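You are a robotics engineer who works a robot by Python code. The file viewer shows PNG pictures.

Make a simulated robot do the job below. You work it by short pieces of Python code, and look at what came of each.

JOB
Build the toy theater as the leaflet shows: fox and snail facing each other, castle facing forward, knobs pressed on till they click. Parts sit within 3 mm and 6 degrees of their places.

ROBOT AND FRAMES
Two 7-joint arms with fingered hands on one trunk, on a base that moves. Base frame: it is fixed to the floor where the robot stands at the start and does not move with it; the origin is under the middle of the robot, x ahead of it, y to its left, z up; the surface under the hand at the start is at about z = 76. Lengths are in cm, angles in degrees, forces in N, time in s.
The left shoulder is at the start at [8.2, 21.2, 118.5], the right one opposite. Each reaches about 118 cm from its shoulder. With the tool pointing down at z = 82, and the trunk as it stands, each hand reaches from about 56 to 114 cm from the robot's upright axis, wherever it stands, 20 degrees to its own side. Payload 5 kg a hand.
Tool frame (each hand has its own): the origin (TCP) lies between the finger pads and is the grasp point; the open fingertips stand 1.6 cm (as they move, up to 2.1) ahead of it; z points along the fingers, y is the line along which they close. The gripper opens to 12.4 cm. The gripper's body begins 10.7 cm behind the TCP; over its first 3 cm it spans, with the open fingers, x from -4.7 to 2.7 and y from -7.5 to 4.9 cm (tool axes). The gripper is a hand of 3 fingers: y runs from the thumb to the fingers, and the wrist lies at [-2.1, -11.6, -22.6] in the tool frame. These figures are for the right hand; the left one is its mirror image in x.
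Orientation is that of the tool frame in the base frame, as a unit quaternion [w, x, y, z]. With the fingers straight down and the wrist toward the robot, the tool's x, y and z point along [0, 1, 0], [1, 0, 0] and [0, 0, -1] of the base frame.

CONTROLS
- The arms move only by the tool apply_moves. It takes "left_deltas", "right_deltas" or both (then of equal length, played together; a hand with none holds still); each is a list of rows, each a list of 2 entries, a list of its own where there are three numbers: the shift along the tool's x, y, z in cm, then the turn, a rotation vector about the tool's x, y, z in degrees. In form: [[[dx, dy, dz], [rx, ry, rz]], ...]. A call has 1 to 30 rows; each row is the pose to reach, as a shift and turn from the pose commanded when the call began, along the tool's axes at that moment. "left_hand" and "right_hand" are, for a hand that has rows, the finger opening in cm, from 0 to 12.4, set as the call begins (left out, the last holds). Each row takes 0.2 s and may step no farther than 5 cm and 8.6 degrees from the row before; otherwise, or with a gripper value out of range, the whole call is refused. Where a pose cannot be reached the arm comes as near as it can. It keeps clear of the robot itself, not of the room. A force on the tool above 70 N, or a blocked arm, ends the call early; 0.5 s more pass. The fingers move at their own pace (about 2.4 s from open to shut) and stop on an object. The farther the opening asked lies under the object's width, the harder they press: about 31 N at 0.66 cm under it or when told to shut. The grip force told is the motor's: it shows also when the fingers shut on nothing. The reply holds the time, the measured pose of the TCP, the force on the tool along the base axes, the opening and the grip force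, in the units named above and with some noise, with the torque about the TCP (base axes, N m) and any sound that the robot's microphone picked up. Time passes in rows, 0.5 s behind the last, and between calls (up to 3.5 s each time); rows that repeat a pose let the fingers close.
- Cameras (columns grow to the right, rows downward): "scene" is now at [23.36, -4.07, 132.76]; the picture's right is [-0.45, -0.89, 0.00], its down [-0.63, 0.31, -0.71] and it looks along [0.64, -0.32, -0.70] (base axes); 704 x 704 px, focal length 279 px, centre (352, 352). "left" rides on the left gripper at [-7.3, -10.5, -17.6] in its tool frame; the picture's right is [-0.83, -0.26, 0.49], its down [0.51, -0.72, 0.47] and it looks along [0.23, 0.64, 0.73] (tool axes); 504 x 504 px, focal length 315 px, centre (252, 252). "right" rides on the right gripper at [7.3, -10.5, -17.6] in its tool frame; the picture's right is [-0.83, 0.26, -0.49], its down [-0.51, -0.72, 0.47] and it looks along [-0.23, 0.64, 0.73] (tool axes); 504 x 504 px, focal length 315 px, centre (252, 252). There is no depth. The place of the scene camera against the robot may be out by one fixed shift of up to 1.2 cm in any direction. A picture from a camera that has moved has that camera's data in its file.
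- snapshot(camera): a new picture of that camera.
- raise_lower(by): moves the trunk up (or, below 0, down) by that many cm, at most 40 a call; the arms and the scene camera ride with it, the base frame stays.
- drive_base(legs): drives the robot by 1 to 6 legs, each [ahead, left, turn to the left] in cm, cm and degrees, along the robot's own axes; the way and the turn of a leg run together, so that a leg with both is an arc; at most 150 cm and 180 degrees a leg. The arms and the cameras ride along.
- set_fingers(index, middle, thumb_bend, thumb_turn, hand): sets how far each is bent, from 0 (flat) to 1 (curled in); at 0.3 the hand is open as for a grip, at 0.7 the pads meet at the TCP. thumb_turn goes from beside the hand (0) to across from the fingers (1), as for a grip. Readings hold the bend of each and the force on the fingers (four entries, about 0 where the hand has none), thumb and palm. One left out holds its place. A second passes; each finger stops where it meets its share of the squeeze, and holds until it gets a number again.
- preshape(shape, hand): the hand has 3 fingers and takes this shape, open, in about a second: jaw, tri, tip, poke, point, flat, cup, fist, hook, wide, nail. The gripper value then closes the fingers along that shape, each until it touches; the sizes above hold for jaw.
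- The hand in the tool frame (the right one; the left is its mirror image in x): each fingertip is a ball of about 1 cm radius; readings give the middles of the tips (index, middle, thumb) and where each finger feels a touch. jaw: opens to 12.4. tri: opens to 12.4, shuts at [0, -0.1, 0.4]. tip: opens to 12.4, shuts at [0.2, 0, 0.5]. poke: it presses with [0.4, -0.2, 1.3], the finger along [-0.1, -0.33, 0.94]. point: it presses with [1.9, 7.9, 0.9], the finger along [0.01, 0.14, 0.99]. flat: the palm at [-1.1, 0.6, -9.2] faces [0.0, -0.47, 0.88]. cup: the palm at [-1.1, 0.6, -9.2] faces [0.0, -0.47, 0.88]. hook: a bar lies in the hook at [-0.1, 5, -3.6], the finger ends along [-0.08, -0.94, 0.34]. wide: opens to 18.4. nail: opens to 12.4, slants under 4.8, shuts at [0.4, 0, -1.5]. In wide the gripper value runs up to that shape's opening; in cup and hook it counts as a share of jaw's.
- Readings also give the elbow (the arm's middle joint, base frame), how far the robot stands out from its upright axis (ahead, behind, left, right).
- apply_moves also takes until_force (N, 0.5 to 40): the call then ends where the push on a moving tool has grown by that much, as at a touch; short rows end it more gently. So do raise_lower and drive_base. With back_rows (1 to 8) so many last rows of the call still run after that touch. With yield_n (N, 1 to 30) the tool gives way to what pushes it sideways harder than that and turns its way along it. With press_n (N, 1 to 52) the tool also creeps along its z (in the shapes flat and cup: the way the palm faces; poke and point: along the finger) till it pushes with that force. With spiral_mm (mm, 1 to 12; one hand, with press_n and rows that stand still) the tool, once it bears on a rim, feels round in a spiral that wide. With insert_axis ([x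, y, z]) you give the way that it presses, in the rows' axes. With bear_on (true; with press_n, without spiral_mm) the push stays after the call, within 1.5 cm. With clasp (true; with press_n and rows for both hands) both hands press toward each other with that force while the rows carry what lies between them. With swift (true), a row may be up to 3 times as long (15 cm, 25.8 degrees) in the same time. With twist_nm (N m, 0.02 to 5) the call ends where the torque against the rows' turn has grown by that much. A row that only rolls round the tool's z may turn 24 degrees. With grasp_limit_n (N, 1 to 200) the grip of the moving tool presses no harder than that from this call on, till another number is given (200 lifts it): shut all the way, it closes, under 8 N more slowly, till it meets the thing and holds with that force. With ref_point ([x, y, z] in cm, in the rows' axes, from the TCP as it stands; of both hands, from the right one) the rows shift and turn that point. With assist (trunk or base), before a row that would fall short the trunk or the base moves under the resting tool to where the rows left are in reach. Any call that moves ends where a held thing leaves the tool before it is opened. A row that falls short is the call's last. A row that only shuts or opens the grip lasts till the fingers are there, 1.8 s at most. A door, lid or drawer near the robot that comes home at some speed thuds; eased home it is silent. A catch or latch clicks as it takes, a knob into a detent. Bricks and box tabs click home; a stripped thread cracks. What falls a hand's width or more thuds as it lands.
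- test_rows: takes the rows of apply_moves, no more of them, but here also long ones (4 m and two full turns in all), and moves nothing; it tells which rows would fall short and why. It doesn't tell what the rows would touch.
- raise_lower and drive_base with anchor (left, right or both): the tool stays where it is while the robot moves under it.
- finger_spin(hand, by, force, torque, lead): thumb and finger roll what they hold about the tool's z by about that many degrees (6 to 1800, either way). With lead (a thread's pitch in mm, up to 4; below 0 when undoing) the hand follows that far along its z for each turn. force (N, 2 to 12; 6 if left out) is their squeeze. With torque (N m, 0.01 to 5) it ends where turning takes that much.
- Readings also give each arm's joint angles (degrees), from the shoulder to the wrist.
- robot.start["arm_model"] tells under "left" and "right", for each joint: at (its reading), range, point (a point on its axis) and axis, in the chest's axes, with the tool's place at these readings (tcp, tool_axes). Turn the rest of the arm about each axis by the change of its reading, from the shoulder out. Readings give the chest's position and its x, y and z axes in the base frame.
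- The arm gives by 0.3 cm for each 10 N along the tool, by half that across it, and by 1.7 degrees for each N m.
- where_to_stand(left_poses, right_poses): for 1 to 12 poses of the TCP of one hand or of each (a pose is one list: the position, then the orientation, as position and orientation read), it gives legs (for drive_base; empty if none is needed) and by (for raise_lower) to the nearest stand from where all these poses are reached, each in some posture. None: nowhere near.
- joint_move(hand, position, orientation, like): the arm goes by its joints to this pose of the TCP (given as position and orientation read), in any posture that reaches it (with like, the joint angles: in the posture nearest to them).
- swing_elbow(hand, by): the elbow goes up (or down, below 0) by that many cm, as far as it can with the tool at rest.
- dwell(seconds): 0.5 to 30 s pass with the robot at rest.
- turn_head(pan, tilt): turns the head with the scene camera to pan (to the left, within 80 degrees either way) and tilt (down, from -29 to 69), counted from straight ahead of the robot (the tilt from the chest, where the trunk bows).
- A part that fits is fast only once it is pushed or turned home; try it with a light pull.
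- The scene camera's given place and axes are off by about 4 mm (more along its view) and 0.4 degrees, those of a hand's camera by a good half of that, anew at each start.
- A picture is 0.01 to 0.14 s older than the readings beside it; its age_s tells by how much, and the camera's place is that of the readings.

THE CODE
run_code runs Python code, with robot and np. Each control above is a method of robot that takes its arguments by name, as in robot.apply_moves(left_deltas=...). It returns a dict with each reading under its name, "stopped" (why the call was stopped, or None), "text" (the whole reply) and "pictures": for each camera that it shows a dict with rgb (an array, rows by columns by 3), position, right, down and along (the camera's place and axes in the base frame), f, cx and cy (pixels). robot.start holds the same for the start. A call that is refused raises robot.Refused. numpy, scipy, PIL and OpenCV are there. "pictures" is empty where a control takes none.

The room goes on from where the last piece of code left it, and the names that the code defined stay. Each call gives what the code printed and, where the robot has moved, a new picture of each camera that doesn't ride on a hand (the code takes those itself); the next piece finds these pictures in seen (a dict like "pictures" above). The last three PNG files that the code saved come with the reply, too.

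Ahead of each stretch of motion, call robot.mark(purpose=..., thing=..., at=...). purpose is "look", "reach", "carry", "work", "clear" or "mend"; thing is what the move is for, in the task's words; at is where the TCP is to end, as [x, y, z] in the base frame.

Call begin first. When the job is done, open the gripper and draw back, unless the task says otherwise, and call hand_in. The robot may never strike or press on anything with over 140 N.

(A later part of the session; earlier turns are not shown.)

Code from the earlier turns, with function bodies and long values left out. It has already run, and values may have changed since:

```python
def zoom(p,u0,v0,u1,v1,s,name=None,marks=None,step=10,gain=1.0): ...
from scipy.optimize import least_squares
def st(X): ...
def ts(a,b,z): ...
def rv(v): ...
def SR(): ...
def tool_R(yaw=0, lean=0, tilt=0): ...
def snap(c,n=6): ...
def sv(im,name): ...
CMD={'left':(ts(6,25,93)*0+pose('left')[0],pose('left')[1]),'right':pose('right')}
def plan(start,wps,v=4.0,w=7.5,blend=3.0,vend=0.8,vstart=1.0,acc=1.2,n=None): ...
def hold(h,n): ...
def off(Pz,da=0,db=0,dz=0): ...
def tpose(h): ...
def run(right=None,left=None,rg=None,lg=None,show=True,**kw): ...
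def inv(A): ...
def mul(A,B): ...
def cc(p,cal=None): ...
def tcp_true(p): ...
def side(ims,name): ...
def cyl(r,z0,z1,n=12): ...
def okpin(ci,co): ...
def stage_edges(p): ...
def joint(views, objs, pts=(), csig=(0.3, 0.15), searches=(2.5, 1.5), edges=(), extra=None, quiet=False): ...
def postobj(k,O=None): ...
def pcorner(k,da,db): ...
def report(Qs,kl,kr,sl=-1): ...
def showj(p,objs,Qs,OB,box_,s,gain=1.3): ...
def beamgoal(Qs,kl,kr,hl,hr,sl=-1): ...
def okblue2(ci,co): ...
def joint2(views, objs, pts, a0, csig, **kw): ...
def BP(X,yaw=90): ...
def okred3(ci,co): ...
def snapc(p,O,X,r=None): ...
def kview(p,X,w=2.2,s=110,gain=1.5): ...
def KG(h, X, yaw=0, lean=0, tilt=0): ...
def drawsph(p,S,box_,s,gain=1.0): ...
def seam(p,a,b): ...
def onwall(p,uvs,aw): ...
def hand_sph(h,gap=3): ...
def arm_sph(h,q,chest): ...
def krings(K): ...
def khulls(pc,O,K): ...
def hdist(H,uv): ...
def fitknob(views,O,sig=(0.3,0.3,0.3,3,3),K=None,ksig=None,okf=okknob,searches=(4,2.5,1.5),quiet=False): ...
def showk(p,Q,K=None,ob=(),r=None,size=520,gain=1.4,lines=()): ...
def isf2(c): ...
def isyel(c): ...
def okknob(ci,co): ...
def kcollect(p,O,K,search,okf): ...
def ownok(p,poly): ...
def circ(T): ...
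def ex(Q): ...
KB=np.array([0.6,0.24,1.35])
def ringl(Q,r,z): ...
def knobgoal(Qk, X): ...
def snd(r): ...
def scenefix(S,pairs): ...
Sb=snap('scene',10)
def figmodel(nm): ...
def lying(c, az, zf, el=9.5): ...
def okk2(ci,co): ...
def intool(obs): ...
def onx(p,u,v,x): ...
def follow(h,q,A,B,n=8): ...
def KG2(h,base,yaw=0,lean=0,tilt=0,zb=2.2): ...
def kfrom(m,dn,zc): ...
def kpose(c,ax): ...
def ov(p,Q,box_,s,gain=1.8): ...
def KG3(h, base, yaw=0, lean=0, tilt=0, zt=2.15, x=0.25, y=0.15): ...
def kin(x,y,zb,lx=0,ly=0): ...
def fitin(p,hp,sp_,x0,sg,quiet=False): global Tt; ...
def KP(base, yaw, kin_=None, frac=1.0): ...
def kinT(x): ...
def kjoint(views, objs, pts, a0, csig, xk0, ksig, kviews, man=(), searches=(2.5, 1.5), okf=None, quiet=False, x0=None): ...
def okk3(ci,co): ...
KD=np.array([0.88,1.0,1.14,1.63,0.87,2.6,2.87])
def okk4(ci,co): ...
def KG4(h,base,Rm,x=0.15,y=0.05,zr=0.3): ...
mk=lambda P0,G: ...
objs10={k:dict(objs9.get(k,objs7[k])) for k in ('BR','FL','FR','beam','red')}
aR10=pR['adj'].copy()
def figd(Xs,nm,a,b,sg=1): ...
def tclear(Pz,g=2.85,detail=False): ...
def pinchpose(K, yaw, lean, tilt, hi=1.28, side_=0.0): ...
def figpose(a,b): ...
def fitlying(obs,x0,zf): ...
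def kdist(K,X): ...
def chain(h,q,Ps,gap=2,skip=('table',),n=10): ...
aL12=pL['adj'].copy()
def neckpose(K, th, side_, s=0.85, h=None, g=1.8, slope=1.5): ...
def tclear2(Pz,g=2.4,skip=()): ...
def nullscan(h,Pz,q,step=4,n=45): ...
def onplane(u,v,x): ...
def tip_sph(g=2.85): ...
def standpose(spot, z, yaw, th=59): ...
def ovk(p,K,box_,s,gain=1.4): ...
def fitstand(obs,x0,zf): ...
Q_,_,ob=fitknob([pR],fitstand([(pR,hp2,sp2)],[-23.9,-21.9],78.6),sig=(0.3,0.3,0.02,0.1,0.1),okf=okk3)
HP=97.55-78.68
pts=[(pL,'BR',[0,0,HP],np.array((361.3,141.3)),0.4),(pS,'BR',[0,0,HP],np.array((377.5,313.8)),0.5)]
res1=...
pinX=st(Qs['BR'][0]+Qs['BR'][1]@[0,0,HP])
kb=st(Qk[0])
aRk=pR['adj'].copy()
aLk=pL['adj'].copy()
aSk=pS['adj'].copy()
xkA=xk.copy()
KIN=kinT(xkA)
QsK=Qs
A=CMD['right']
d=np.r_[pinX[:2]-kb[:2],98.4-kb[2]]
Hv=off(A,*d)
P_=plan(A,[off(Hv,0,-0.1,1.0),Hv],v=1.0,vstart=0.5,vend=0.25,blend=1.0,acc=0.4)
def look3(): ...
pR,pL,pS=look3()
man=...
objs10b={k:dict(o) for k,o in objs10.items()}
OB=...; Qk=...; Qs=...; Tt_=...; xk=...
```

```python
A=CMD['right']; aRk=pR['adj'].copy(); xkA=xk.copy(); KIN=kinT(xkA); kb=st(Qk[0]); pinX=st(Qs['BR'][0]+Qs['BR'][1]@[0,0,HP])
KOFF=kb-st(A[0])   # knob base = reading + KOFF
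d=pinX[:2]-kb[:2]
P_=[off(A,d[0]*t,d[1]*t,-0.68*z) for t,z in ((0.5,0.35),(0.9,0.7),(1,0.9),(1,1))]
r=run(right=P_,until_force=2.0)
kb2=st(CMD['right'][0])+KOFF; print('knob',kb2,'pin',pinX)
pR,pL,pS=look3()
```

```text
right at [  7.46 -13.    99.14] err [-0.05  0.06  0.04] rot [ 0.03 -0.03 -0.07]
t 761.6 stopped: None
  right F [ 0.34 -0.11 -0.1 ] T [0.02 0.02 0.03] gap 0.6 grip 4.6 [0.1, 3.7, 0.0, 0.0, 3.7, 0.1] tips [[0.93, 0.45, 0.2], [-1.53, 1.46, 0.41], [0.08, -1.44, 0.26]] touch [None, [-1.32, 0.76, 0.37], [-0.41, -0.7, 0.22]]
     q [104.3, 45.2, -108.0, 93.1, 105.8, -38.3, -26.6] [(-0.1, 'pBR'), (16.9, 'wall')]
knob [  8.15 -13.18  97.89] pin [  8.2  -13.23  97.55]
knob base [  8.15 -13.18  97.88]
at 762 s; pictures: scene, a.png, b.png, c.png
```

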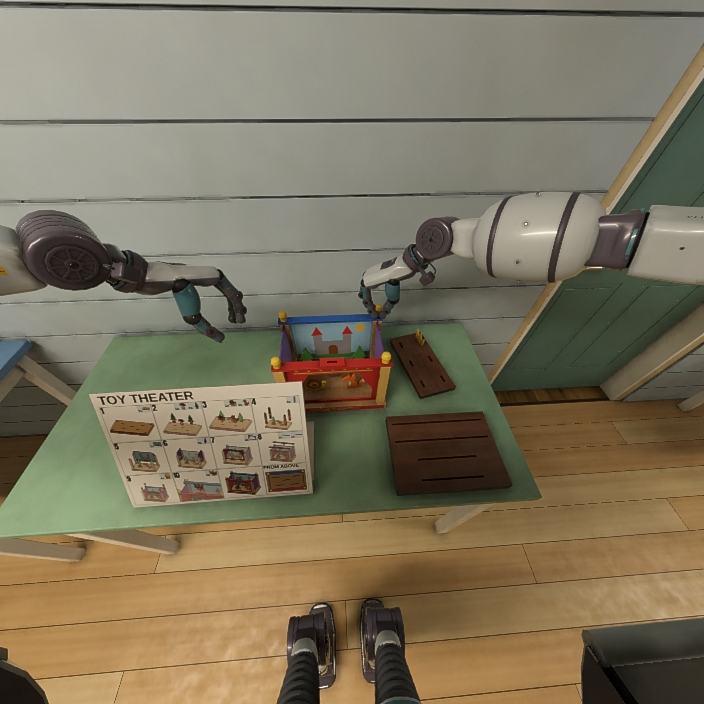

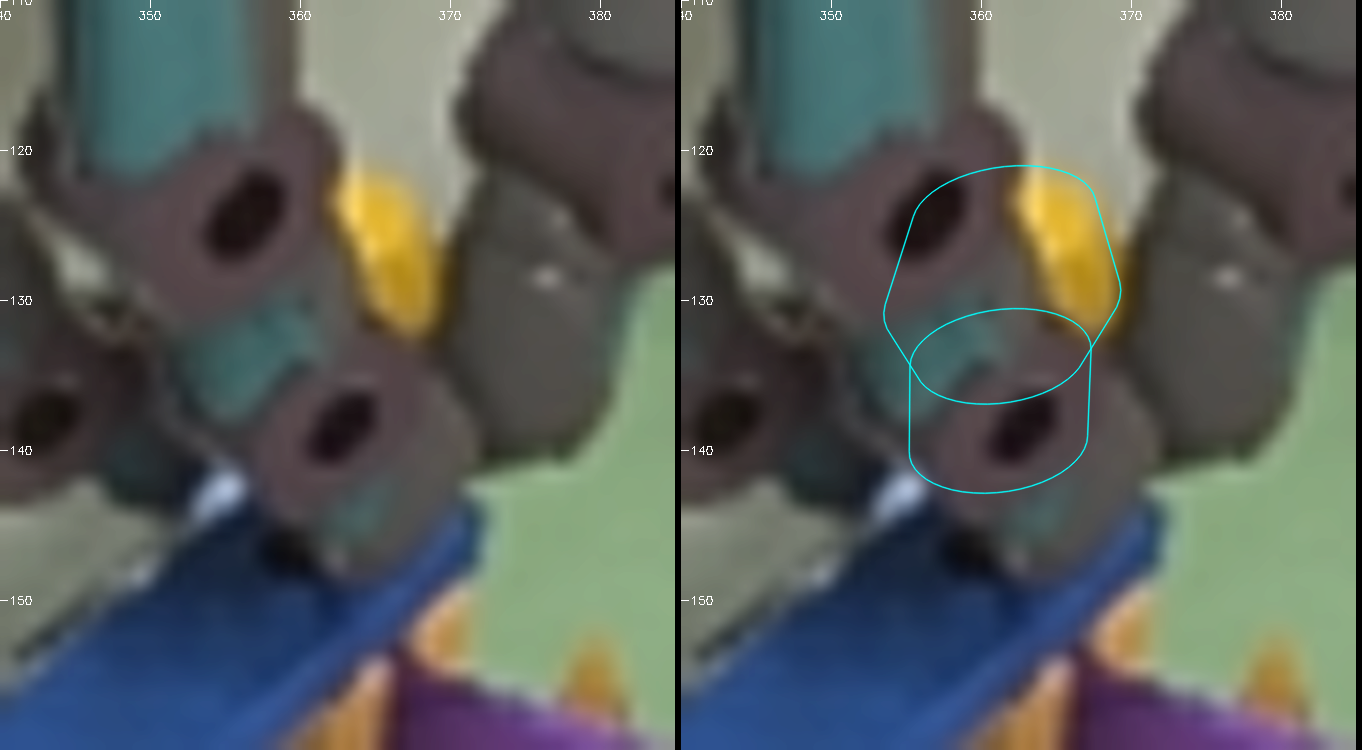

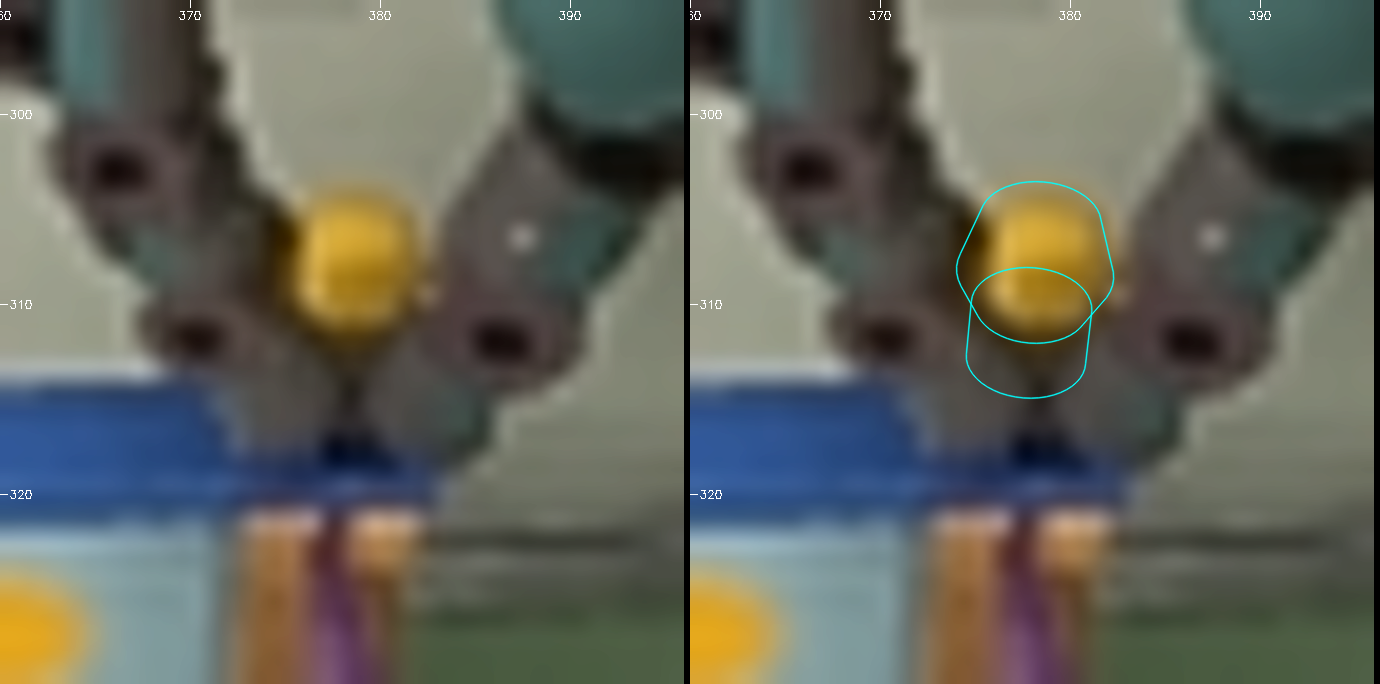

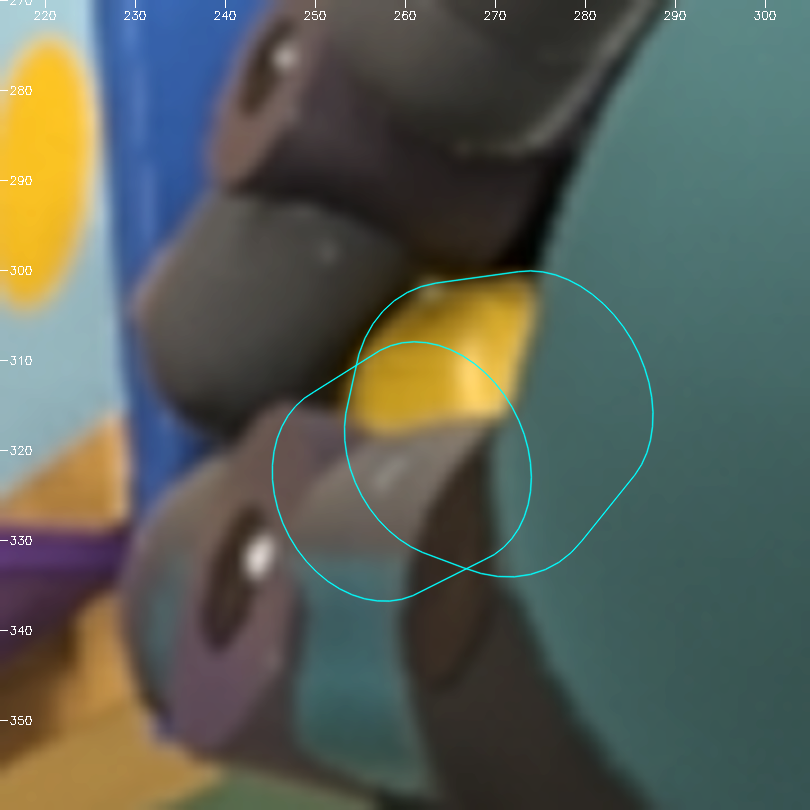

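```python
A=CMD['right']
P_=[off(A,0.02,-0.01,-z) for z in np.arange(0.15,1.36,0.15)]
r=run(right=P_,until_force=2.0)
kb2=st(CMD['right'][0])+KOFF; print('knob',kb2,'pin',pinX)
pR,pL,pS=look3()
```

```text
right at [  7.61 -13.06  98.25] err [ 0.13 -0.04  0.46] rot [0.05 0.08 0.03]
t 763.9 stopped: stopped in row 9 (right hand): the force on the tool changed by as much as was asked; the commanded pose now lies on the row's line, as far along as the tool got
  * stopped in row 9 (right hand) the force on the tool changed by as much as was asked; the commanded pose now lies on the row's line, as far along as the tool got
  right F [0.29 0.08 0.7 ] T [ 0.01 -0.03 -0.03] gap 0.61 grip 5.5 [0.0, 4.5, 0.0, 0.0, 3.9, 0.0] tips [[0.93, 0.45, 0.2], [-1.53, 1.46, 0.41], [0.1, -1.43, 0.41]] touch [None, [-1.15, 0.89, 0.54], [-0.38, -0.77, 0.23]]
     q [104.1, 44.9, -108.5, 92.6, 106.1, -37.6, -27.1] [(-0.9, 'pBR'), (16.7, 'wall')]
knob [  8.29 -13.23  96.99] pin [  8.2  -13.23  97.55]
knob base [  8.29 -13.23  96.99]
at 764 s; pictures: scene, a.png, b.png, c.png
```

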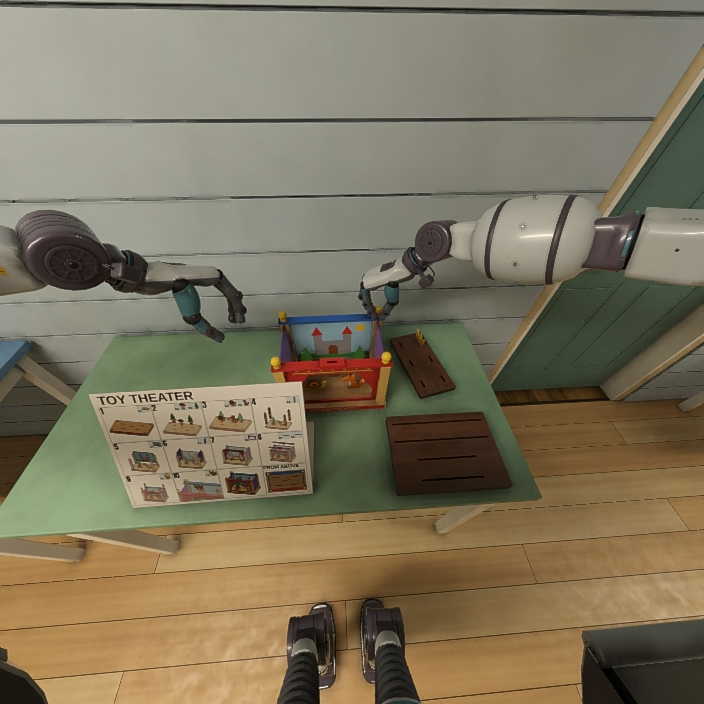

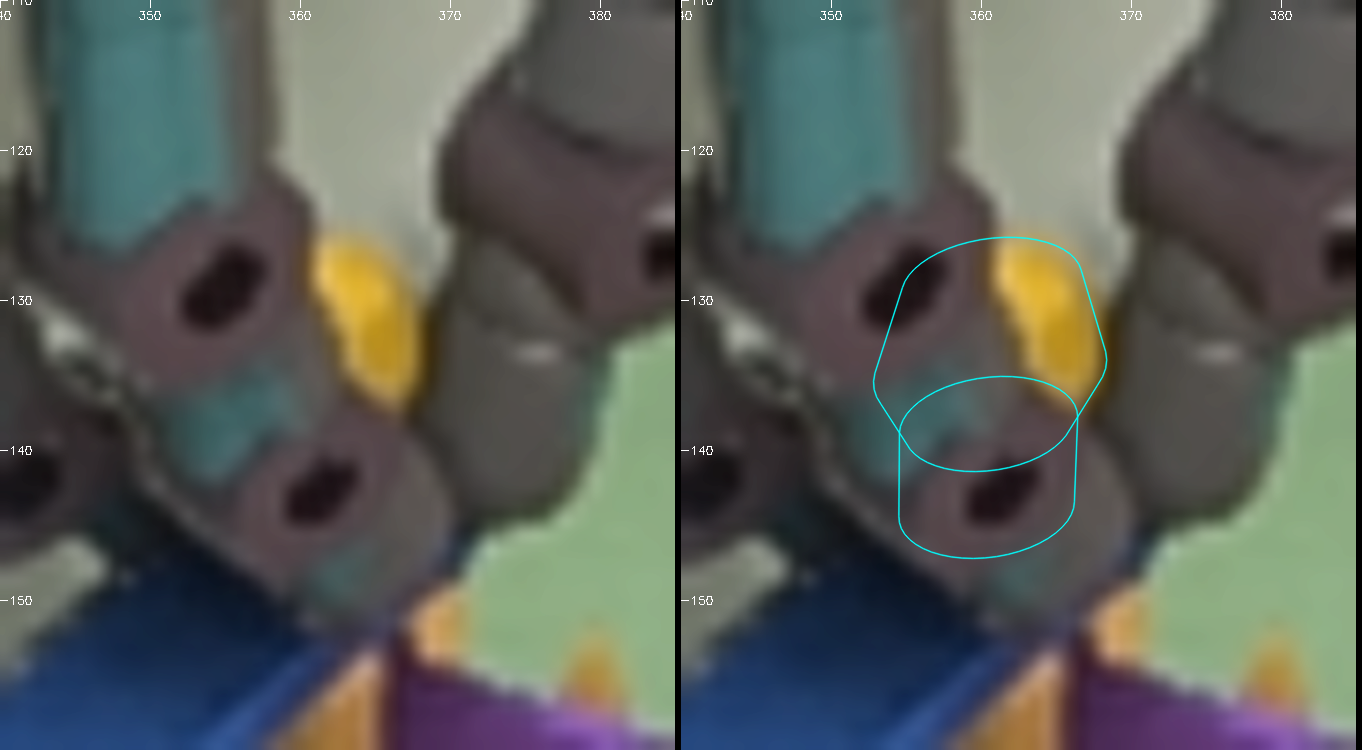

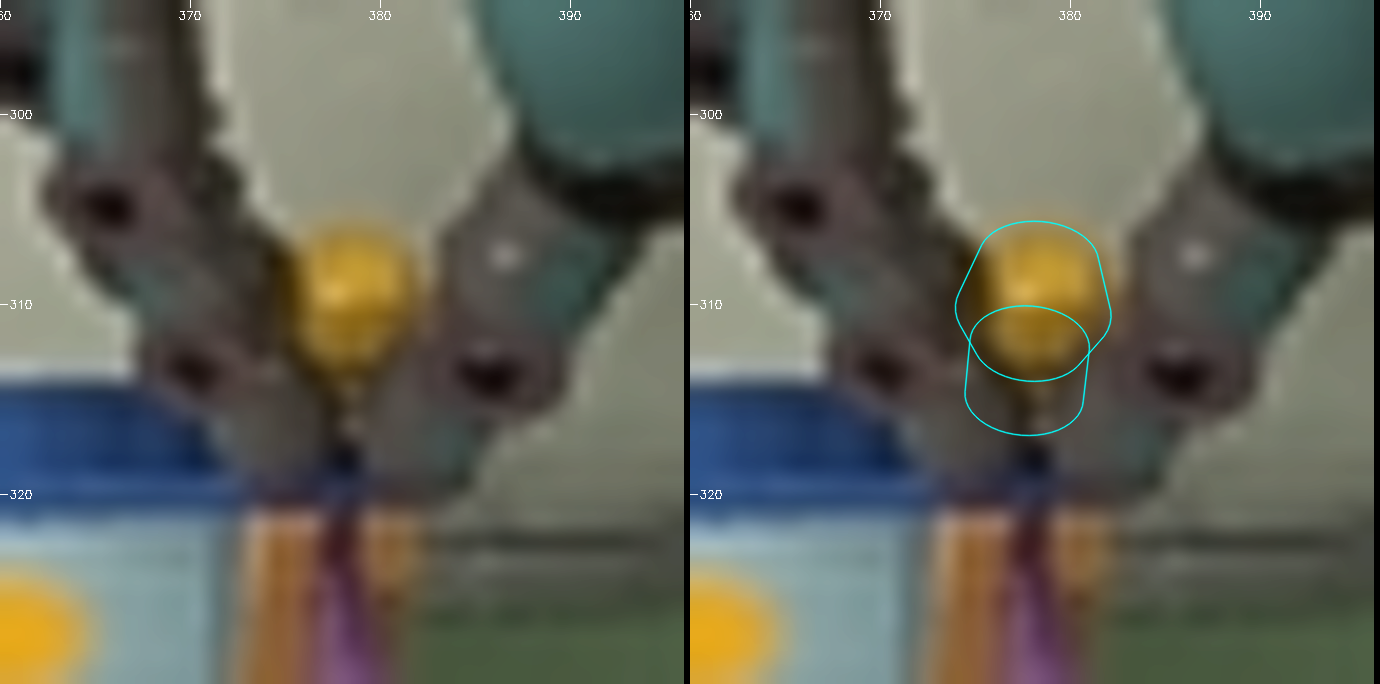

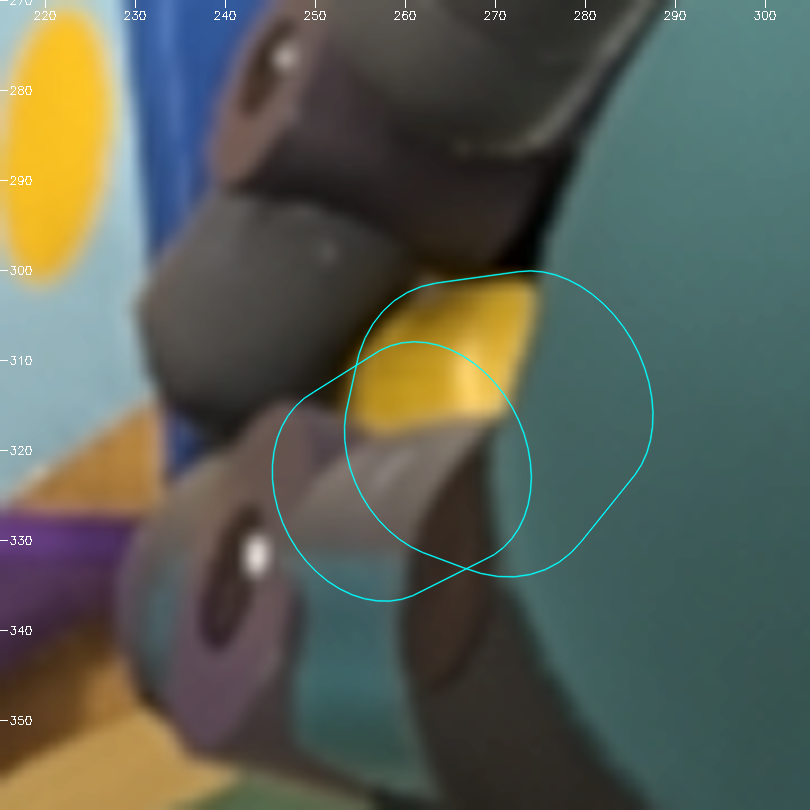

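```python
robot.mark(purpose='carry',thing='knob',at=[float(x) for x in CMD['right'][0]])
r=run(right=hold('right',3),rg=2.9)
pR=snap('right',5); pL=snap('left',5); pS=snap('scene'); pR['adj']=aRk.copy(); pL['adj']=aLk.copy(); pS['adj']=aSk.copy()
Kn=(ts(pinX[0],pinX[1],96.7),SR())
side([zoom(pL,340,110,385,160,15,gain=1.5),ovk(pL,Kn,(340,110,385,160),15,gain=1.5)],'a.png')
side([zoom(pS,360,294,396,330,19,gain=1.4),ovk(pS,Kn,(360,294,396,330),19,gain=1.4)],'b.png')
sv(ovk(pR,Kn,(215,270,305,360),9,gain=1.3),'c.png')
```

```text
right at [  7.69 -12.98  98.4 ] err [0.07 0.08 0.15] rot [ 0.05 -0.13  0.03]
t 765.8 stopped: None
  right F [-0.1  -0.04  0.96] T [ 0.02 -0.04  0.01] gap 2.89 grip 0.0 [1.9, 0.0, 0.0, 0.0, 0.1, 0.0] tips [[0.9, 2.41, 0.48], [-1.61, 2.38, 0.5], [0.07, -2.57, 0.48]] touch [[1.32, 2.46, 1.61], None, None]
     q [104.1, 44.9, -108.5, 92.6, 106.2, -37.6, -27.2] [(-0.2, 'pBR'), (16.8, 'wall')]
at 766 s; pictures: scene, a.png, b.png, c.png
```

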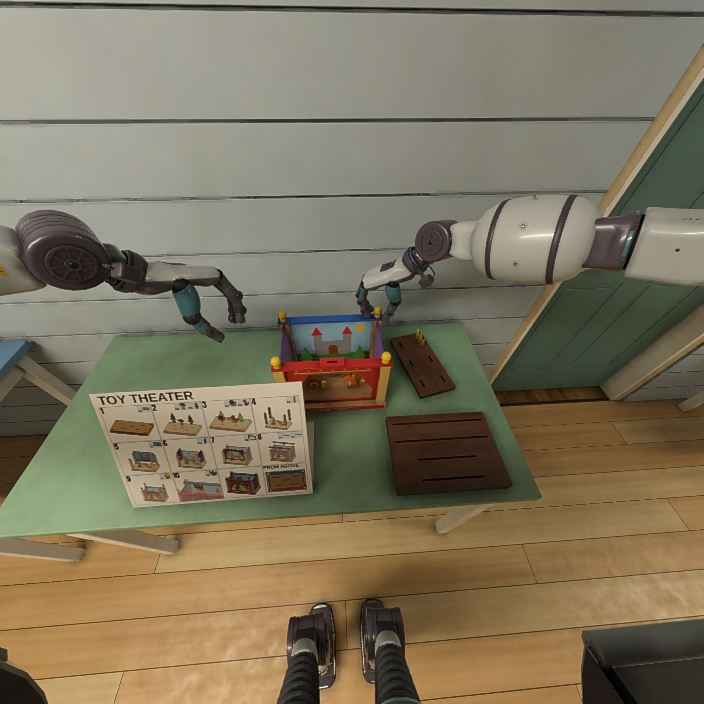

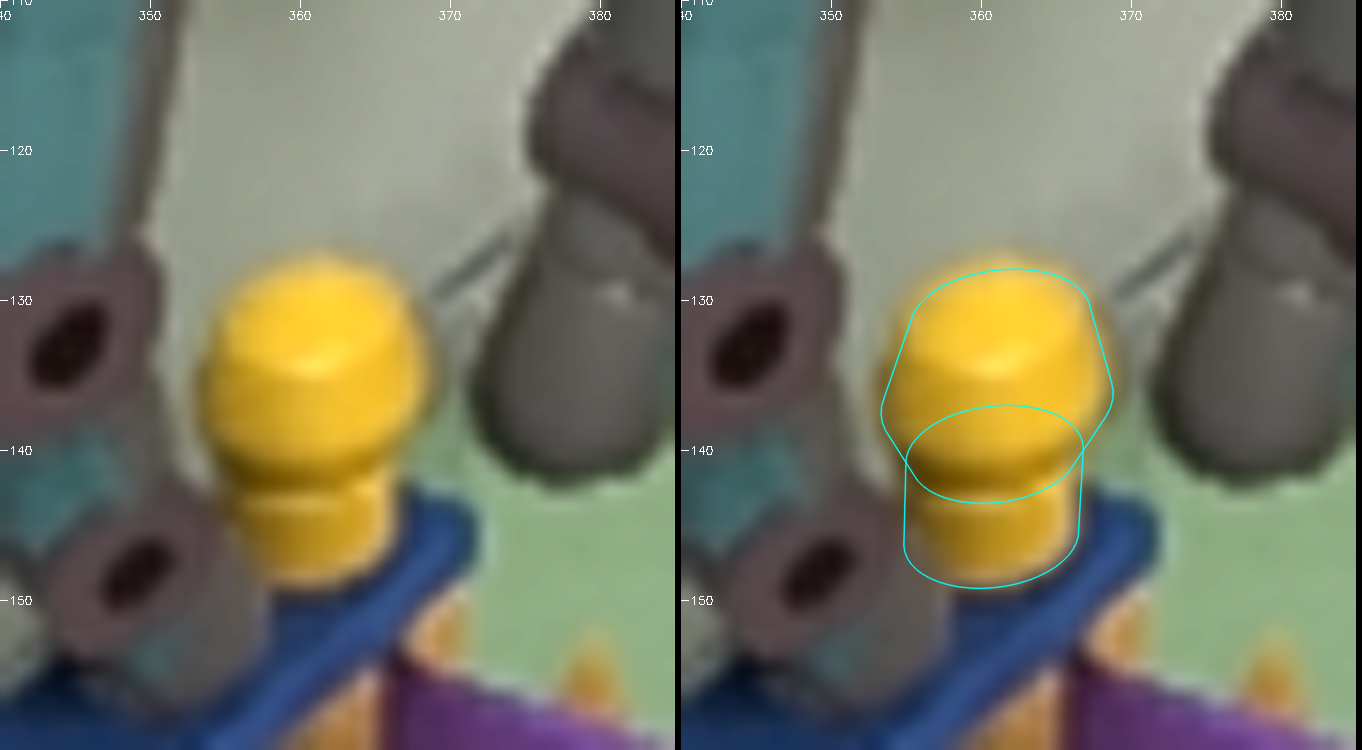

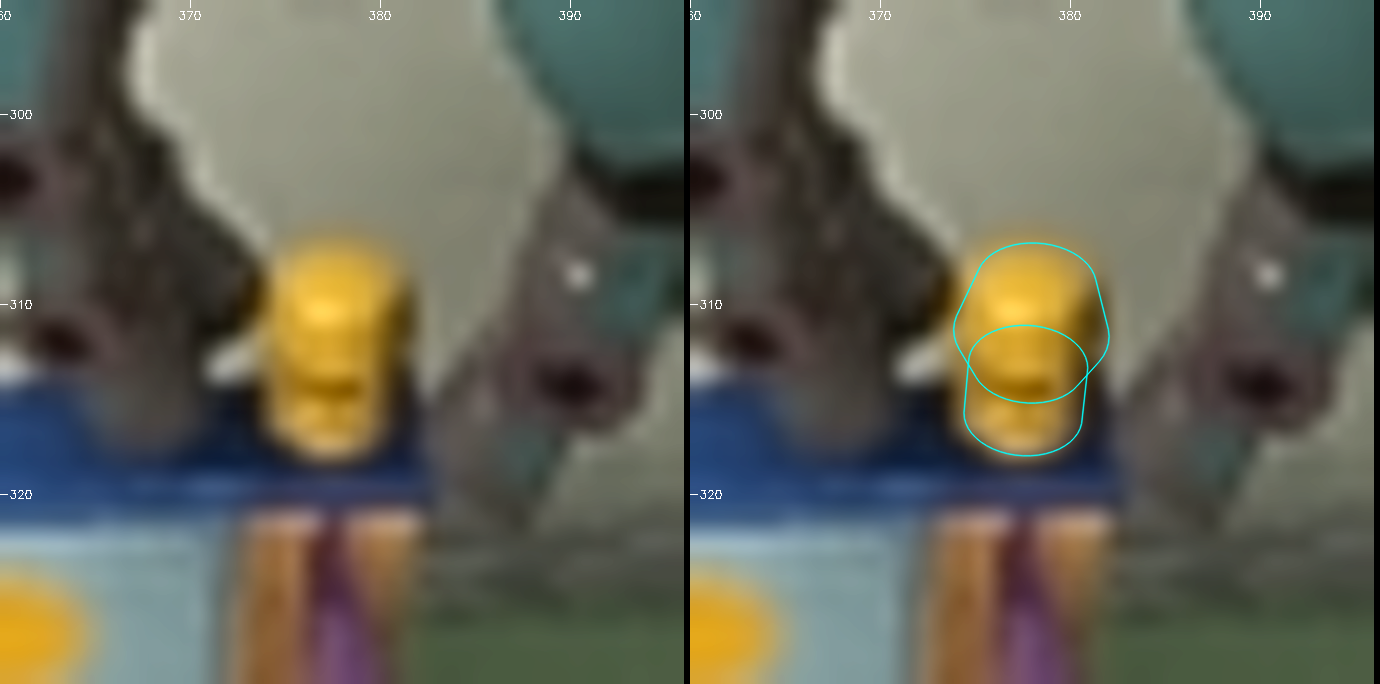

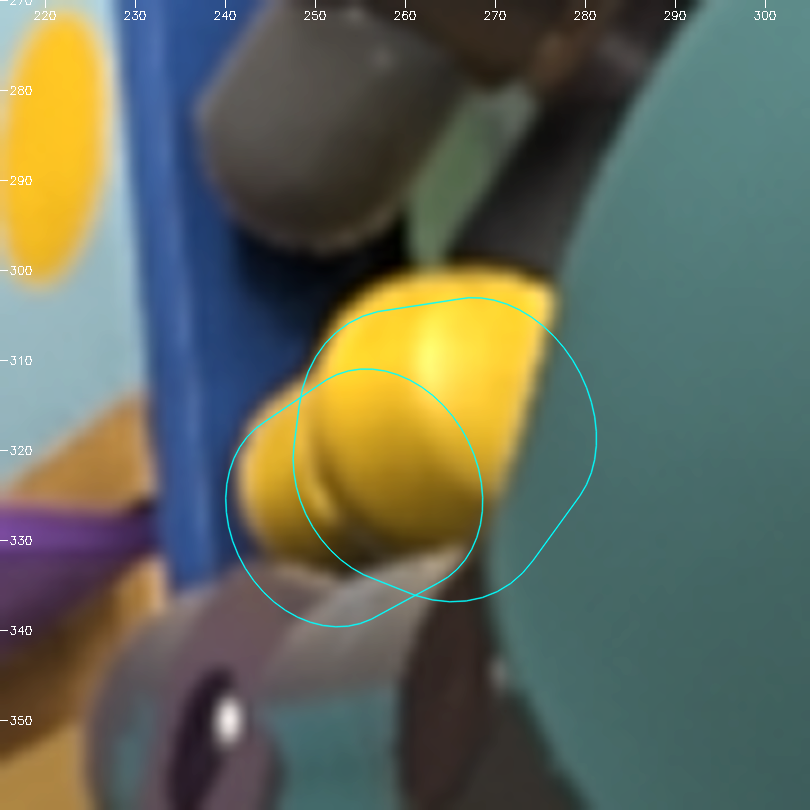

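```python
Qs,OB=joint2([pR,pL],objs10b,[],[aRk,aLk],[(0.1,0.2),(0.02,0.03)])
KB,_,ob=fitknob([pR,pL],Kn,sig=(0.2,0.2,0.2,3,3),okf=okk3)
Tt_=tcp_true(pR); print('TCP true',st(Tt_[0]),'reading',st(tpose('right')[0]),'knob in tool',mul(inv(Tt_),KB)[0], 'pin',st(Qs['BR'][0]+Qs['BR'][1]@[0,0,HP]))
side([showk(pR,KB,ob=ob),showk(pL,KB,ob=ob)],'a.png')
```

```text
Traceback (most recent call last):
  File "code396", line 2, in <module>
    Qs,OB=joint2([pR,pL],objs10b,[],[aRk,aLk],[(0.1,0.2),(0.02,0.03)])
          ~~~~~~^^^^^^^^^^^^^^^^^^^^^^^^^^^^^^^^^^^^^^^^^^^^^^^^^^^^^^
  File "code229", line 10, in joint2
    Q,OB=joint(tmp,objs,[(mp[id(p[0])],)+tuple(p[1:]) for p in pts],csig=csig,**kw)
         ~~~~~^^^^^^^^^^^^^^^^^^^^^^^^^^^^^^^^^^^^^^^^^^^^^^^^^^^^^^^^^^^^^^^^^^^^^
  File "code226", line 38, in joint
    so=least_squares(res,x,x_scale=sig); x=so.x
ValueError: Inconsistent shapes between `x_scale` and `x0`.
at 766 s; pictures: none, as the robot has not moved
```

```python
Qs,OB=joint2([pR,pL],objs10b,[],[aRk,aLk],(0.08,0.15))
KB,_,ob=fitknob([pR,pL],Kn,sig=(0.2,0.2,0.2,3,3),okf=okk3)
Tt_=tcp_true(pR); print('TCP true',st(Tt_[0]),'reading',st(tpose('right')[0]),'knob in tool',mul(inv(Tt_),KB)[0], 'pin',st(Qs['BR'][0]+Qs['BR'][1]@[0,0,HP]))
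side([showk(pR,KB,ob=ob),showk(pL,KB,ob=ob)],'a.png')
```

```text
edges [('r', 'BR', 9), ('r', 'FL', 14), ('r', 'beam', 75), ('r', 'red', 56), ('l', 'BR', 1), ('l', 'FL', 14), ('l', 'FR', 13), ('l', 'beam', 34), ('l', 'red', 100)]
pts 
right adj [-0.15  0.01  0.01] [-0.18 -0.09 -0.14]
left adj [ 0.02 -0.02 -0.01] [ 0.01 -0.01 -0.04]
knob n [[17, 18], [12, 17]] rms 0.4 base [  8.09 -12.99  96.88] ridge [  8.13 -13.08  98.57] lean(a,b) [ 1.5 -3.3] sd [0.02 0.01 0.02 0.61 0.99] 
TCP true [  7.53 -12.99  98.38] reading [  7.69 -12.98  98.4 ] knob in tool [-0.49  0.24  1.51] pin [  8.19 -13.23  97.55]
at 766 s; pictures: a.png
```

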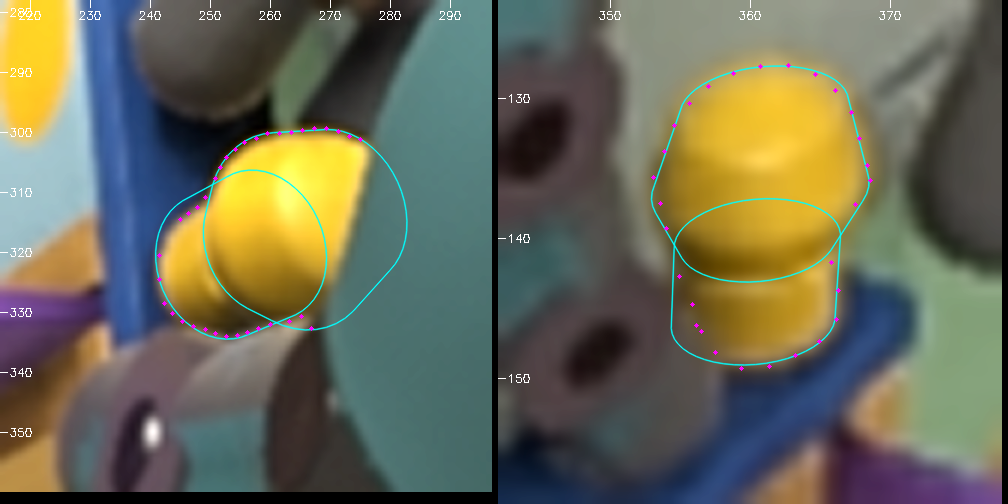

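```python
A=CMD['right']; aRk=pR['adj'].copy(); TOFF=st(Tt_[0])-st(tpose('right')[0])
ridge=KB[0]+KB[1]@[0,0,1.7]; ridge_s=st(ridge)*[1,1,0]*0.7+np.r_[pinX[:2],0]*0.3
Rm=tool_R(65)
PP=(ts(ridge_s[0]-TOFF[0],ridge_s[1]-TOFF[1],96.8+4.5)-Rm@np.array([-0.52,0.2,0]),Rm); print(st(PP[0]))
robot.mark(purpose='work',thing='knob',at=[float(x) for x in off(PP,dz=-0.7)[0]])
r=run(right=plan(A,[PP],v=1.2,vstart=0.5,vend=0.4))
r=run(right=[PP]*4,rg=0,grasp_limit_n=25)
pR=snap('right',4); pL=snap('left',4); pR['adj']=aRk.copy(); pL['adj']=aLk.copy()
side([ovk(pL,KB,(335,95,390,160),12,gain=1.4),ovk(pR,KB,(215,270,305,360),8,gain=1.3)],'a.png')
print('ridge in tool',mul(inv(tcp_true(pR)),(ridge,np.eye(3)))[0])
```

```text
[  7.76 -13.08 101.3 ]
right at [  7.81 -13.14 101.21] err [ 0.05 -0.06 -0.09] rot [ 0.08 -0.02 -0.08]
t 766.9 stopped: None
  right F [ 0.46 -0.49 -0.1 ] T [0.   0.   0.02] gap 2.83 grip 0.1 [0.0, 0.1, 0.1, 0.0, 0.0, 0.0] tips [[0.78, 2.41, 0.54], [-1.61, 2.38, 0.5], [0.07, -2.57, 0.48]] touch None
     q [105.3, 45.8, -106.8, 93.4, 107.0, -39.9, -26.9] [(2.1, 'pBR'), (16.7, 'wall')]
right at [  7.57 -13.04 101.19] err [-0.18  0.04 -0.11] rot [ 0.06  0.04 -0.11]
t 768.2 stopped: None
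  right F [ 0.21 -0.07 -0.16] T [-0.04 -0.02 -0.01] gap 0.0 grip 10.2 [0.1, 0.5, 0.0, 0.1, 0.1, 0.1] tips [[0.78, 0.6, 0.46], [-1.61, 0.77, 0.49], [0.12, -1.01, 0.41]] touch [None, [-0.98, 0.54, 1.62], None]
     q [105.4, 45.8, -106.8, 93.6, 106.8, -39.8, -26.6] [(2.1, 'pBR'), (16.8, 'wall')]
ridge in tool [-0.66  0.26  2.6 ]
at 768 s; pictures: scene, a.png
```

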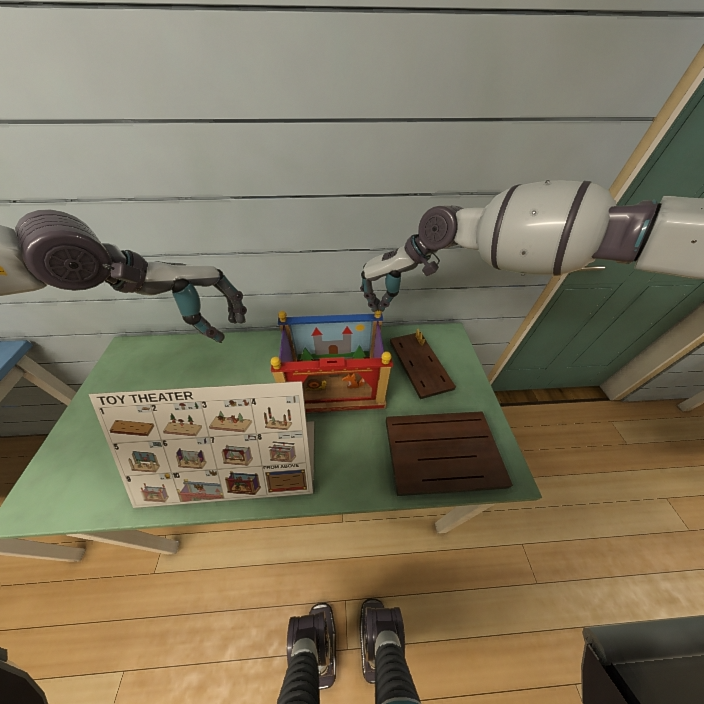

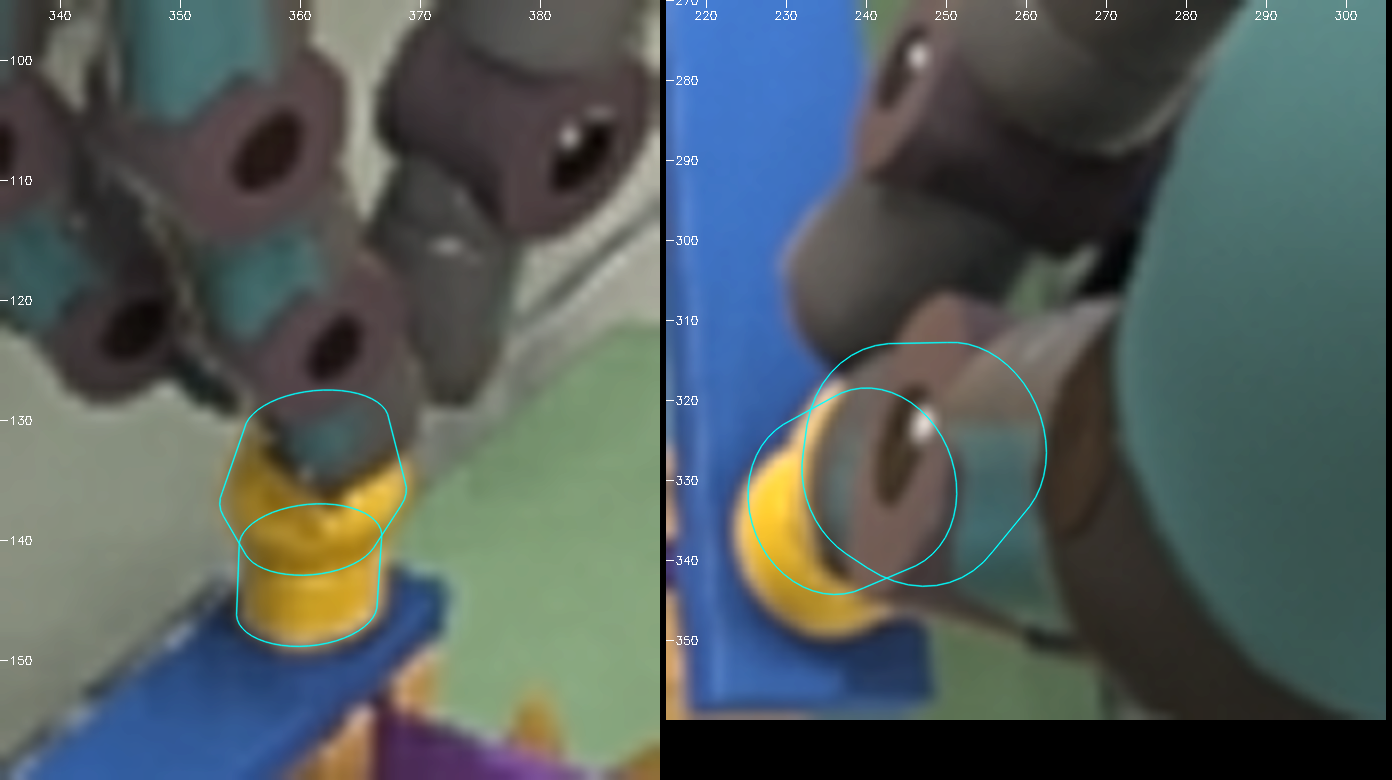

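```python
Qs,OB=joint2([pR,pL],objs10b,[],[aRk,aLk],(0.1,0.2))
Tt_=tcp_true(pR)
mn=[(pR,0,[(223.3,336),(225,329),(225,343),(229,347.7),(235,349.5),(241,347.8)]),(pL,0,[(355.2,144),(356.5,147.5),(360.5,149),(364.5,147.8),(366.8,144)]),(pL,1,[(353.8,136),(369.5,135),(368,139)])]
def fitman(mn,O,sg=(0.2,0.2,0.2,2,2)):
    sg=np.array(sg,float)
    def mk(x):
        Rm=O[1]@rv([x[3],x[4],0]); c=O[0]+O[1]@[0,0,1.0]+O[1]@x[:3]; return (c-Rm@[0,0,1.0],Rm)
    def res(x): return np.concatenate([hdist(khulls(cc(p),mk(x),KD)[j],np.array(P_,float))/0.5 for p,j,P_ in mn]+[x/sg])
    h=np.array([0.02,0.02,0.02,0.7,0.7]); jac=lambda x: np.stack([(res(x+h[i]*np.eye(5)[i])-res(x-h[i]*np.eye(5)[i]))/(2*h[i]) for i in range(5)],1)
    so=least_squares(res,np.zeros(5),jac=jac,x_scale=sg); Q=mk(so.x); print('base',st(Q[0]),'top',st(Q[0]+Q[1]@[0,0,2.7]),'rms',0.5*so.fun[:-5].std()); return Q
KB2=fitman(mn,Kn)
print('TCP true',st(Tt_[0]),'top in tool',mul(inv(Tt_),(KB2[0]+KB2[1]@[0,0,2.7],np.eye(3)))[0])
side([ovk(pL,KB2,(335,95,390,160),12,gain=1.4),ovk(pR,KB2,(215,270,305,360),8,gain=1.3)],'a.png')
```

```text
edges [('r', 'BR', 6), ('r', 'FL', 12), ('r', 'beam', 76), ('r', 'red', 64), ('l', 'BR', 1), ('l', 'FL', 13), ('l', 'FR', 15), ('l', 'beam', 31), ('l', 'red', 105)]
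pts 
right adj [0.07 0.05 0.11] [-0.03 -0.08  0.02]
left adj [-0.01 -0.04 -0.01] [ 0.03 -0.04 -0.02]
base [  8.13 -13.27  96.72] top [  8.16 -13.31  99.42] rms 0.37850888060771687
TCP true [  7.5  -13.01 101.29] top in tool [-0.72 -0.    1.87]
at 768 s; pictures: a.png
```

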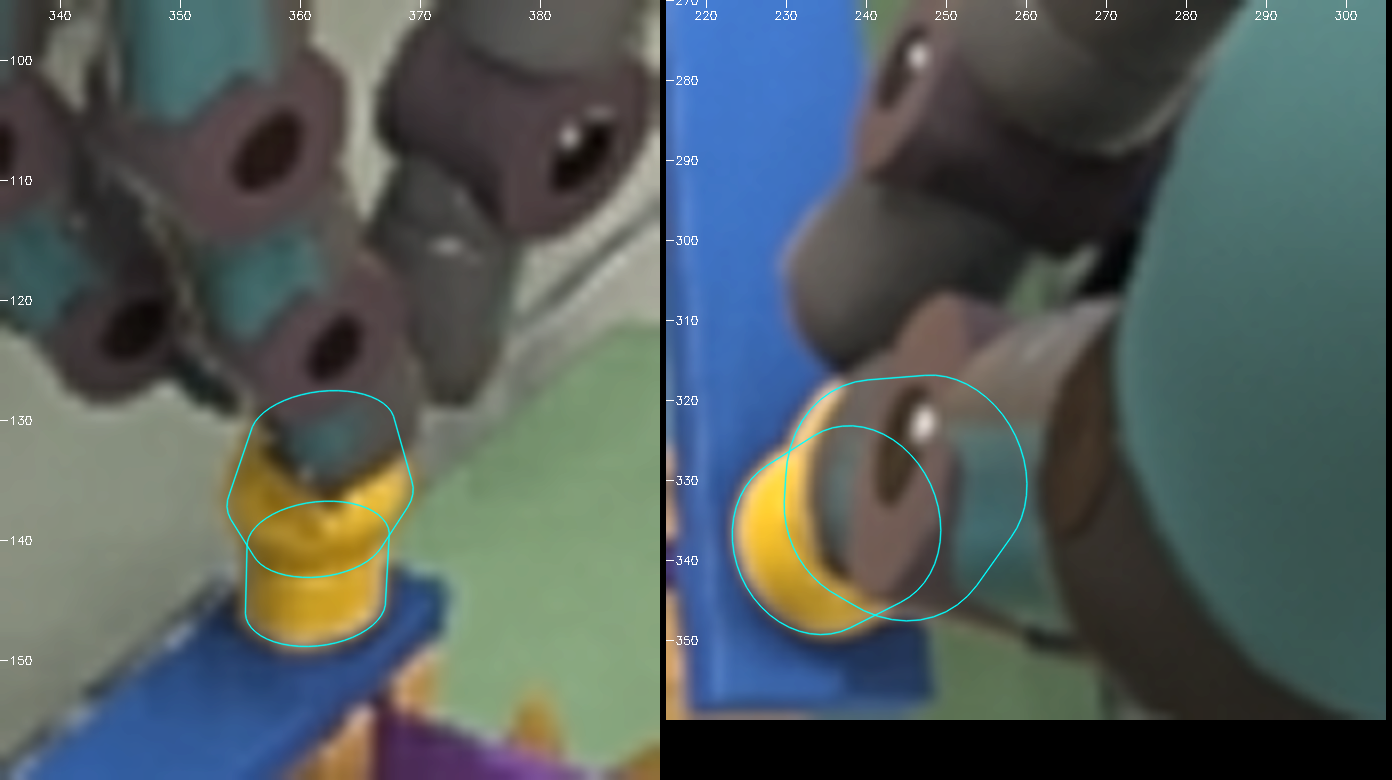

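```python
A=CMD['right']; aRk=pR['adj'].copy()
P_=[off(A,0.05*min(1,z/0.15),-0.06*min(1,z/0.15),-z) for z in np.arange(0.15,1.51,0.15)]
r=run(right=P_,until_force=18)
print(r['text'][:400])
pR=snap('right',4); pL=snap('left',4); pR['adj']=aRk.copy(); pL['adj']=aLk.copy()
Ks=(ts(8.17,-13.25,96.55),SR())
side([ovk(pL,Ks,(335,95,390,160),12,gain=1.4),ovk(pR,Ks,(215,270,305,360),8,gain=1.3)],'a.png')
```

```text
right at [  7.71 -13.04 100.99] err [0.09 0.06 1.3 ] rot [ 0.15 -0.34 -0.05]
t 771.1 stopped: stopped in row 10 (right hand): the force on the tool changed by as much as was asked; the commanded pose now lies on the row's line, as far along as the tool got
  * heard snap
  * stopped in row 10 (right hand) the force on the tool changed by as much as was asked; the commanded pose now lies on the row's line, as far along as the tool got
  right F [-1.23 -0.78  3.8 ] T [-0.04 -0.04  0.  ] gap 0.0 grip 21.5 [0.0, 0.0, 0.0, 0.0, 0.0, 0.0] tips [[0.89, 0.45, 0.48], [-1.43, 0.3, 0.23], [-0.08, -0.55, 0.14]] touch None
     q [105.1, 45.6, -107.2, 93.2, 106.8, -39.1, -26.9] [(1.7, 'pBR'), (16.7, 'wall')]
t: 771.1
left_position: [85.13, -8.45, 109.79]
left_orientation: [0.059, 0.908, 0.393, -0.137]
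left_contact_force: [1.0, -0.6, -0.1]
left_ft_torque: [-0.02, -0.01, -0.02]
left_finger_gap: 3.85
left_grasp_force: 0.1
left_shape: jaw
left_bend: [0.58, 0.58, 0.58, 1.0]
left_finger forces: [0.0, 0.1, 0.1, 0.0, 0.0, 0.0]
left_fingertips: [[-0.87, 2.82, 0.52], [1.57, 2.77, 0.5], [0.02, -3.01, 0.22]]
left
at 771 s; pictures: scene, a.png
```

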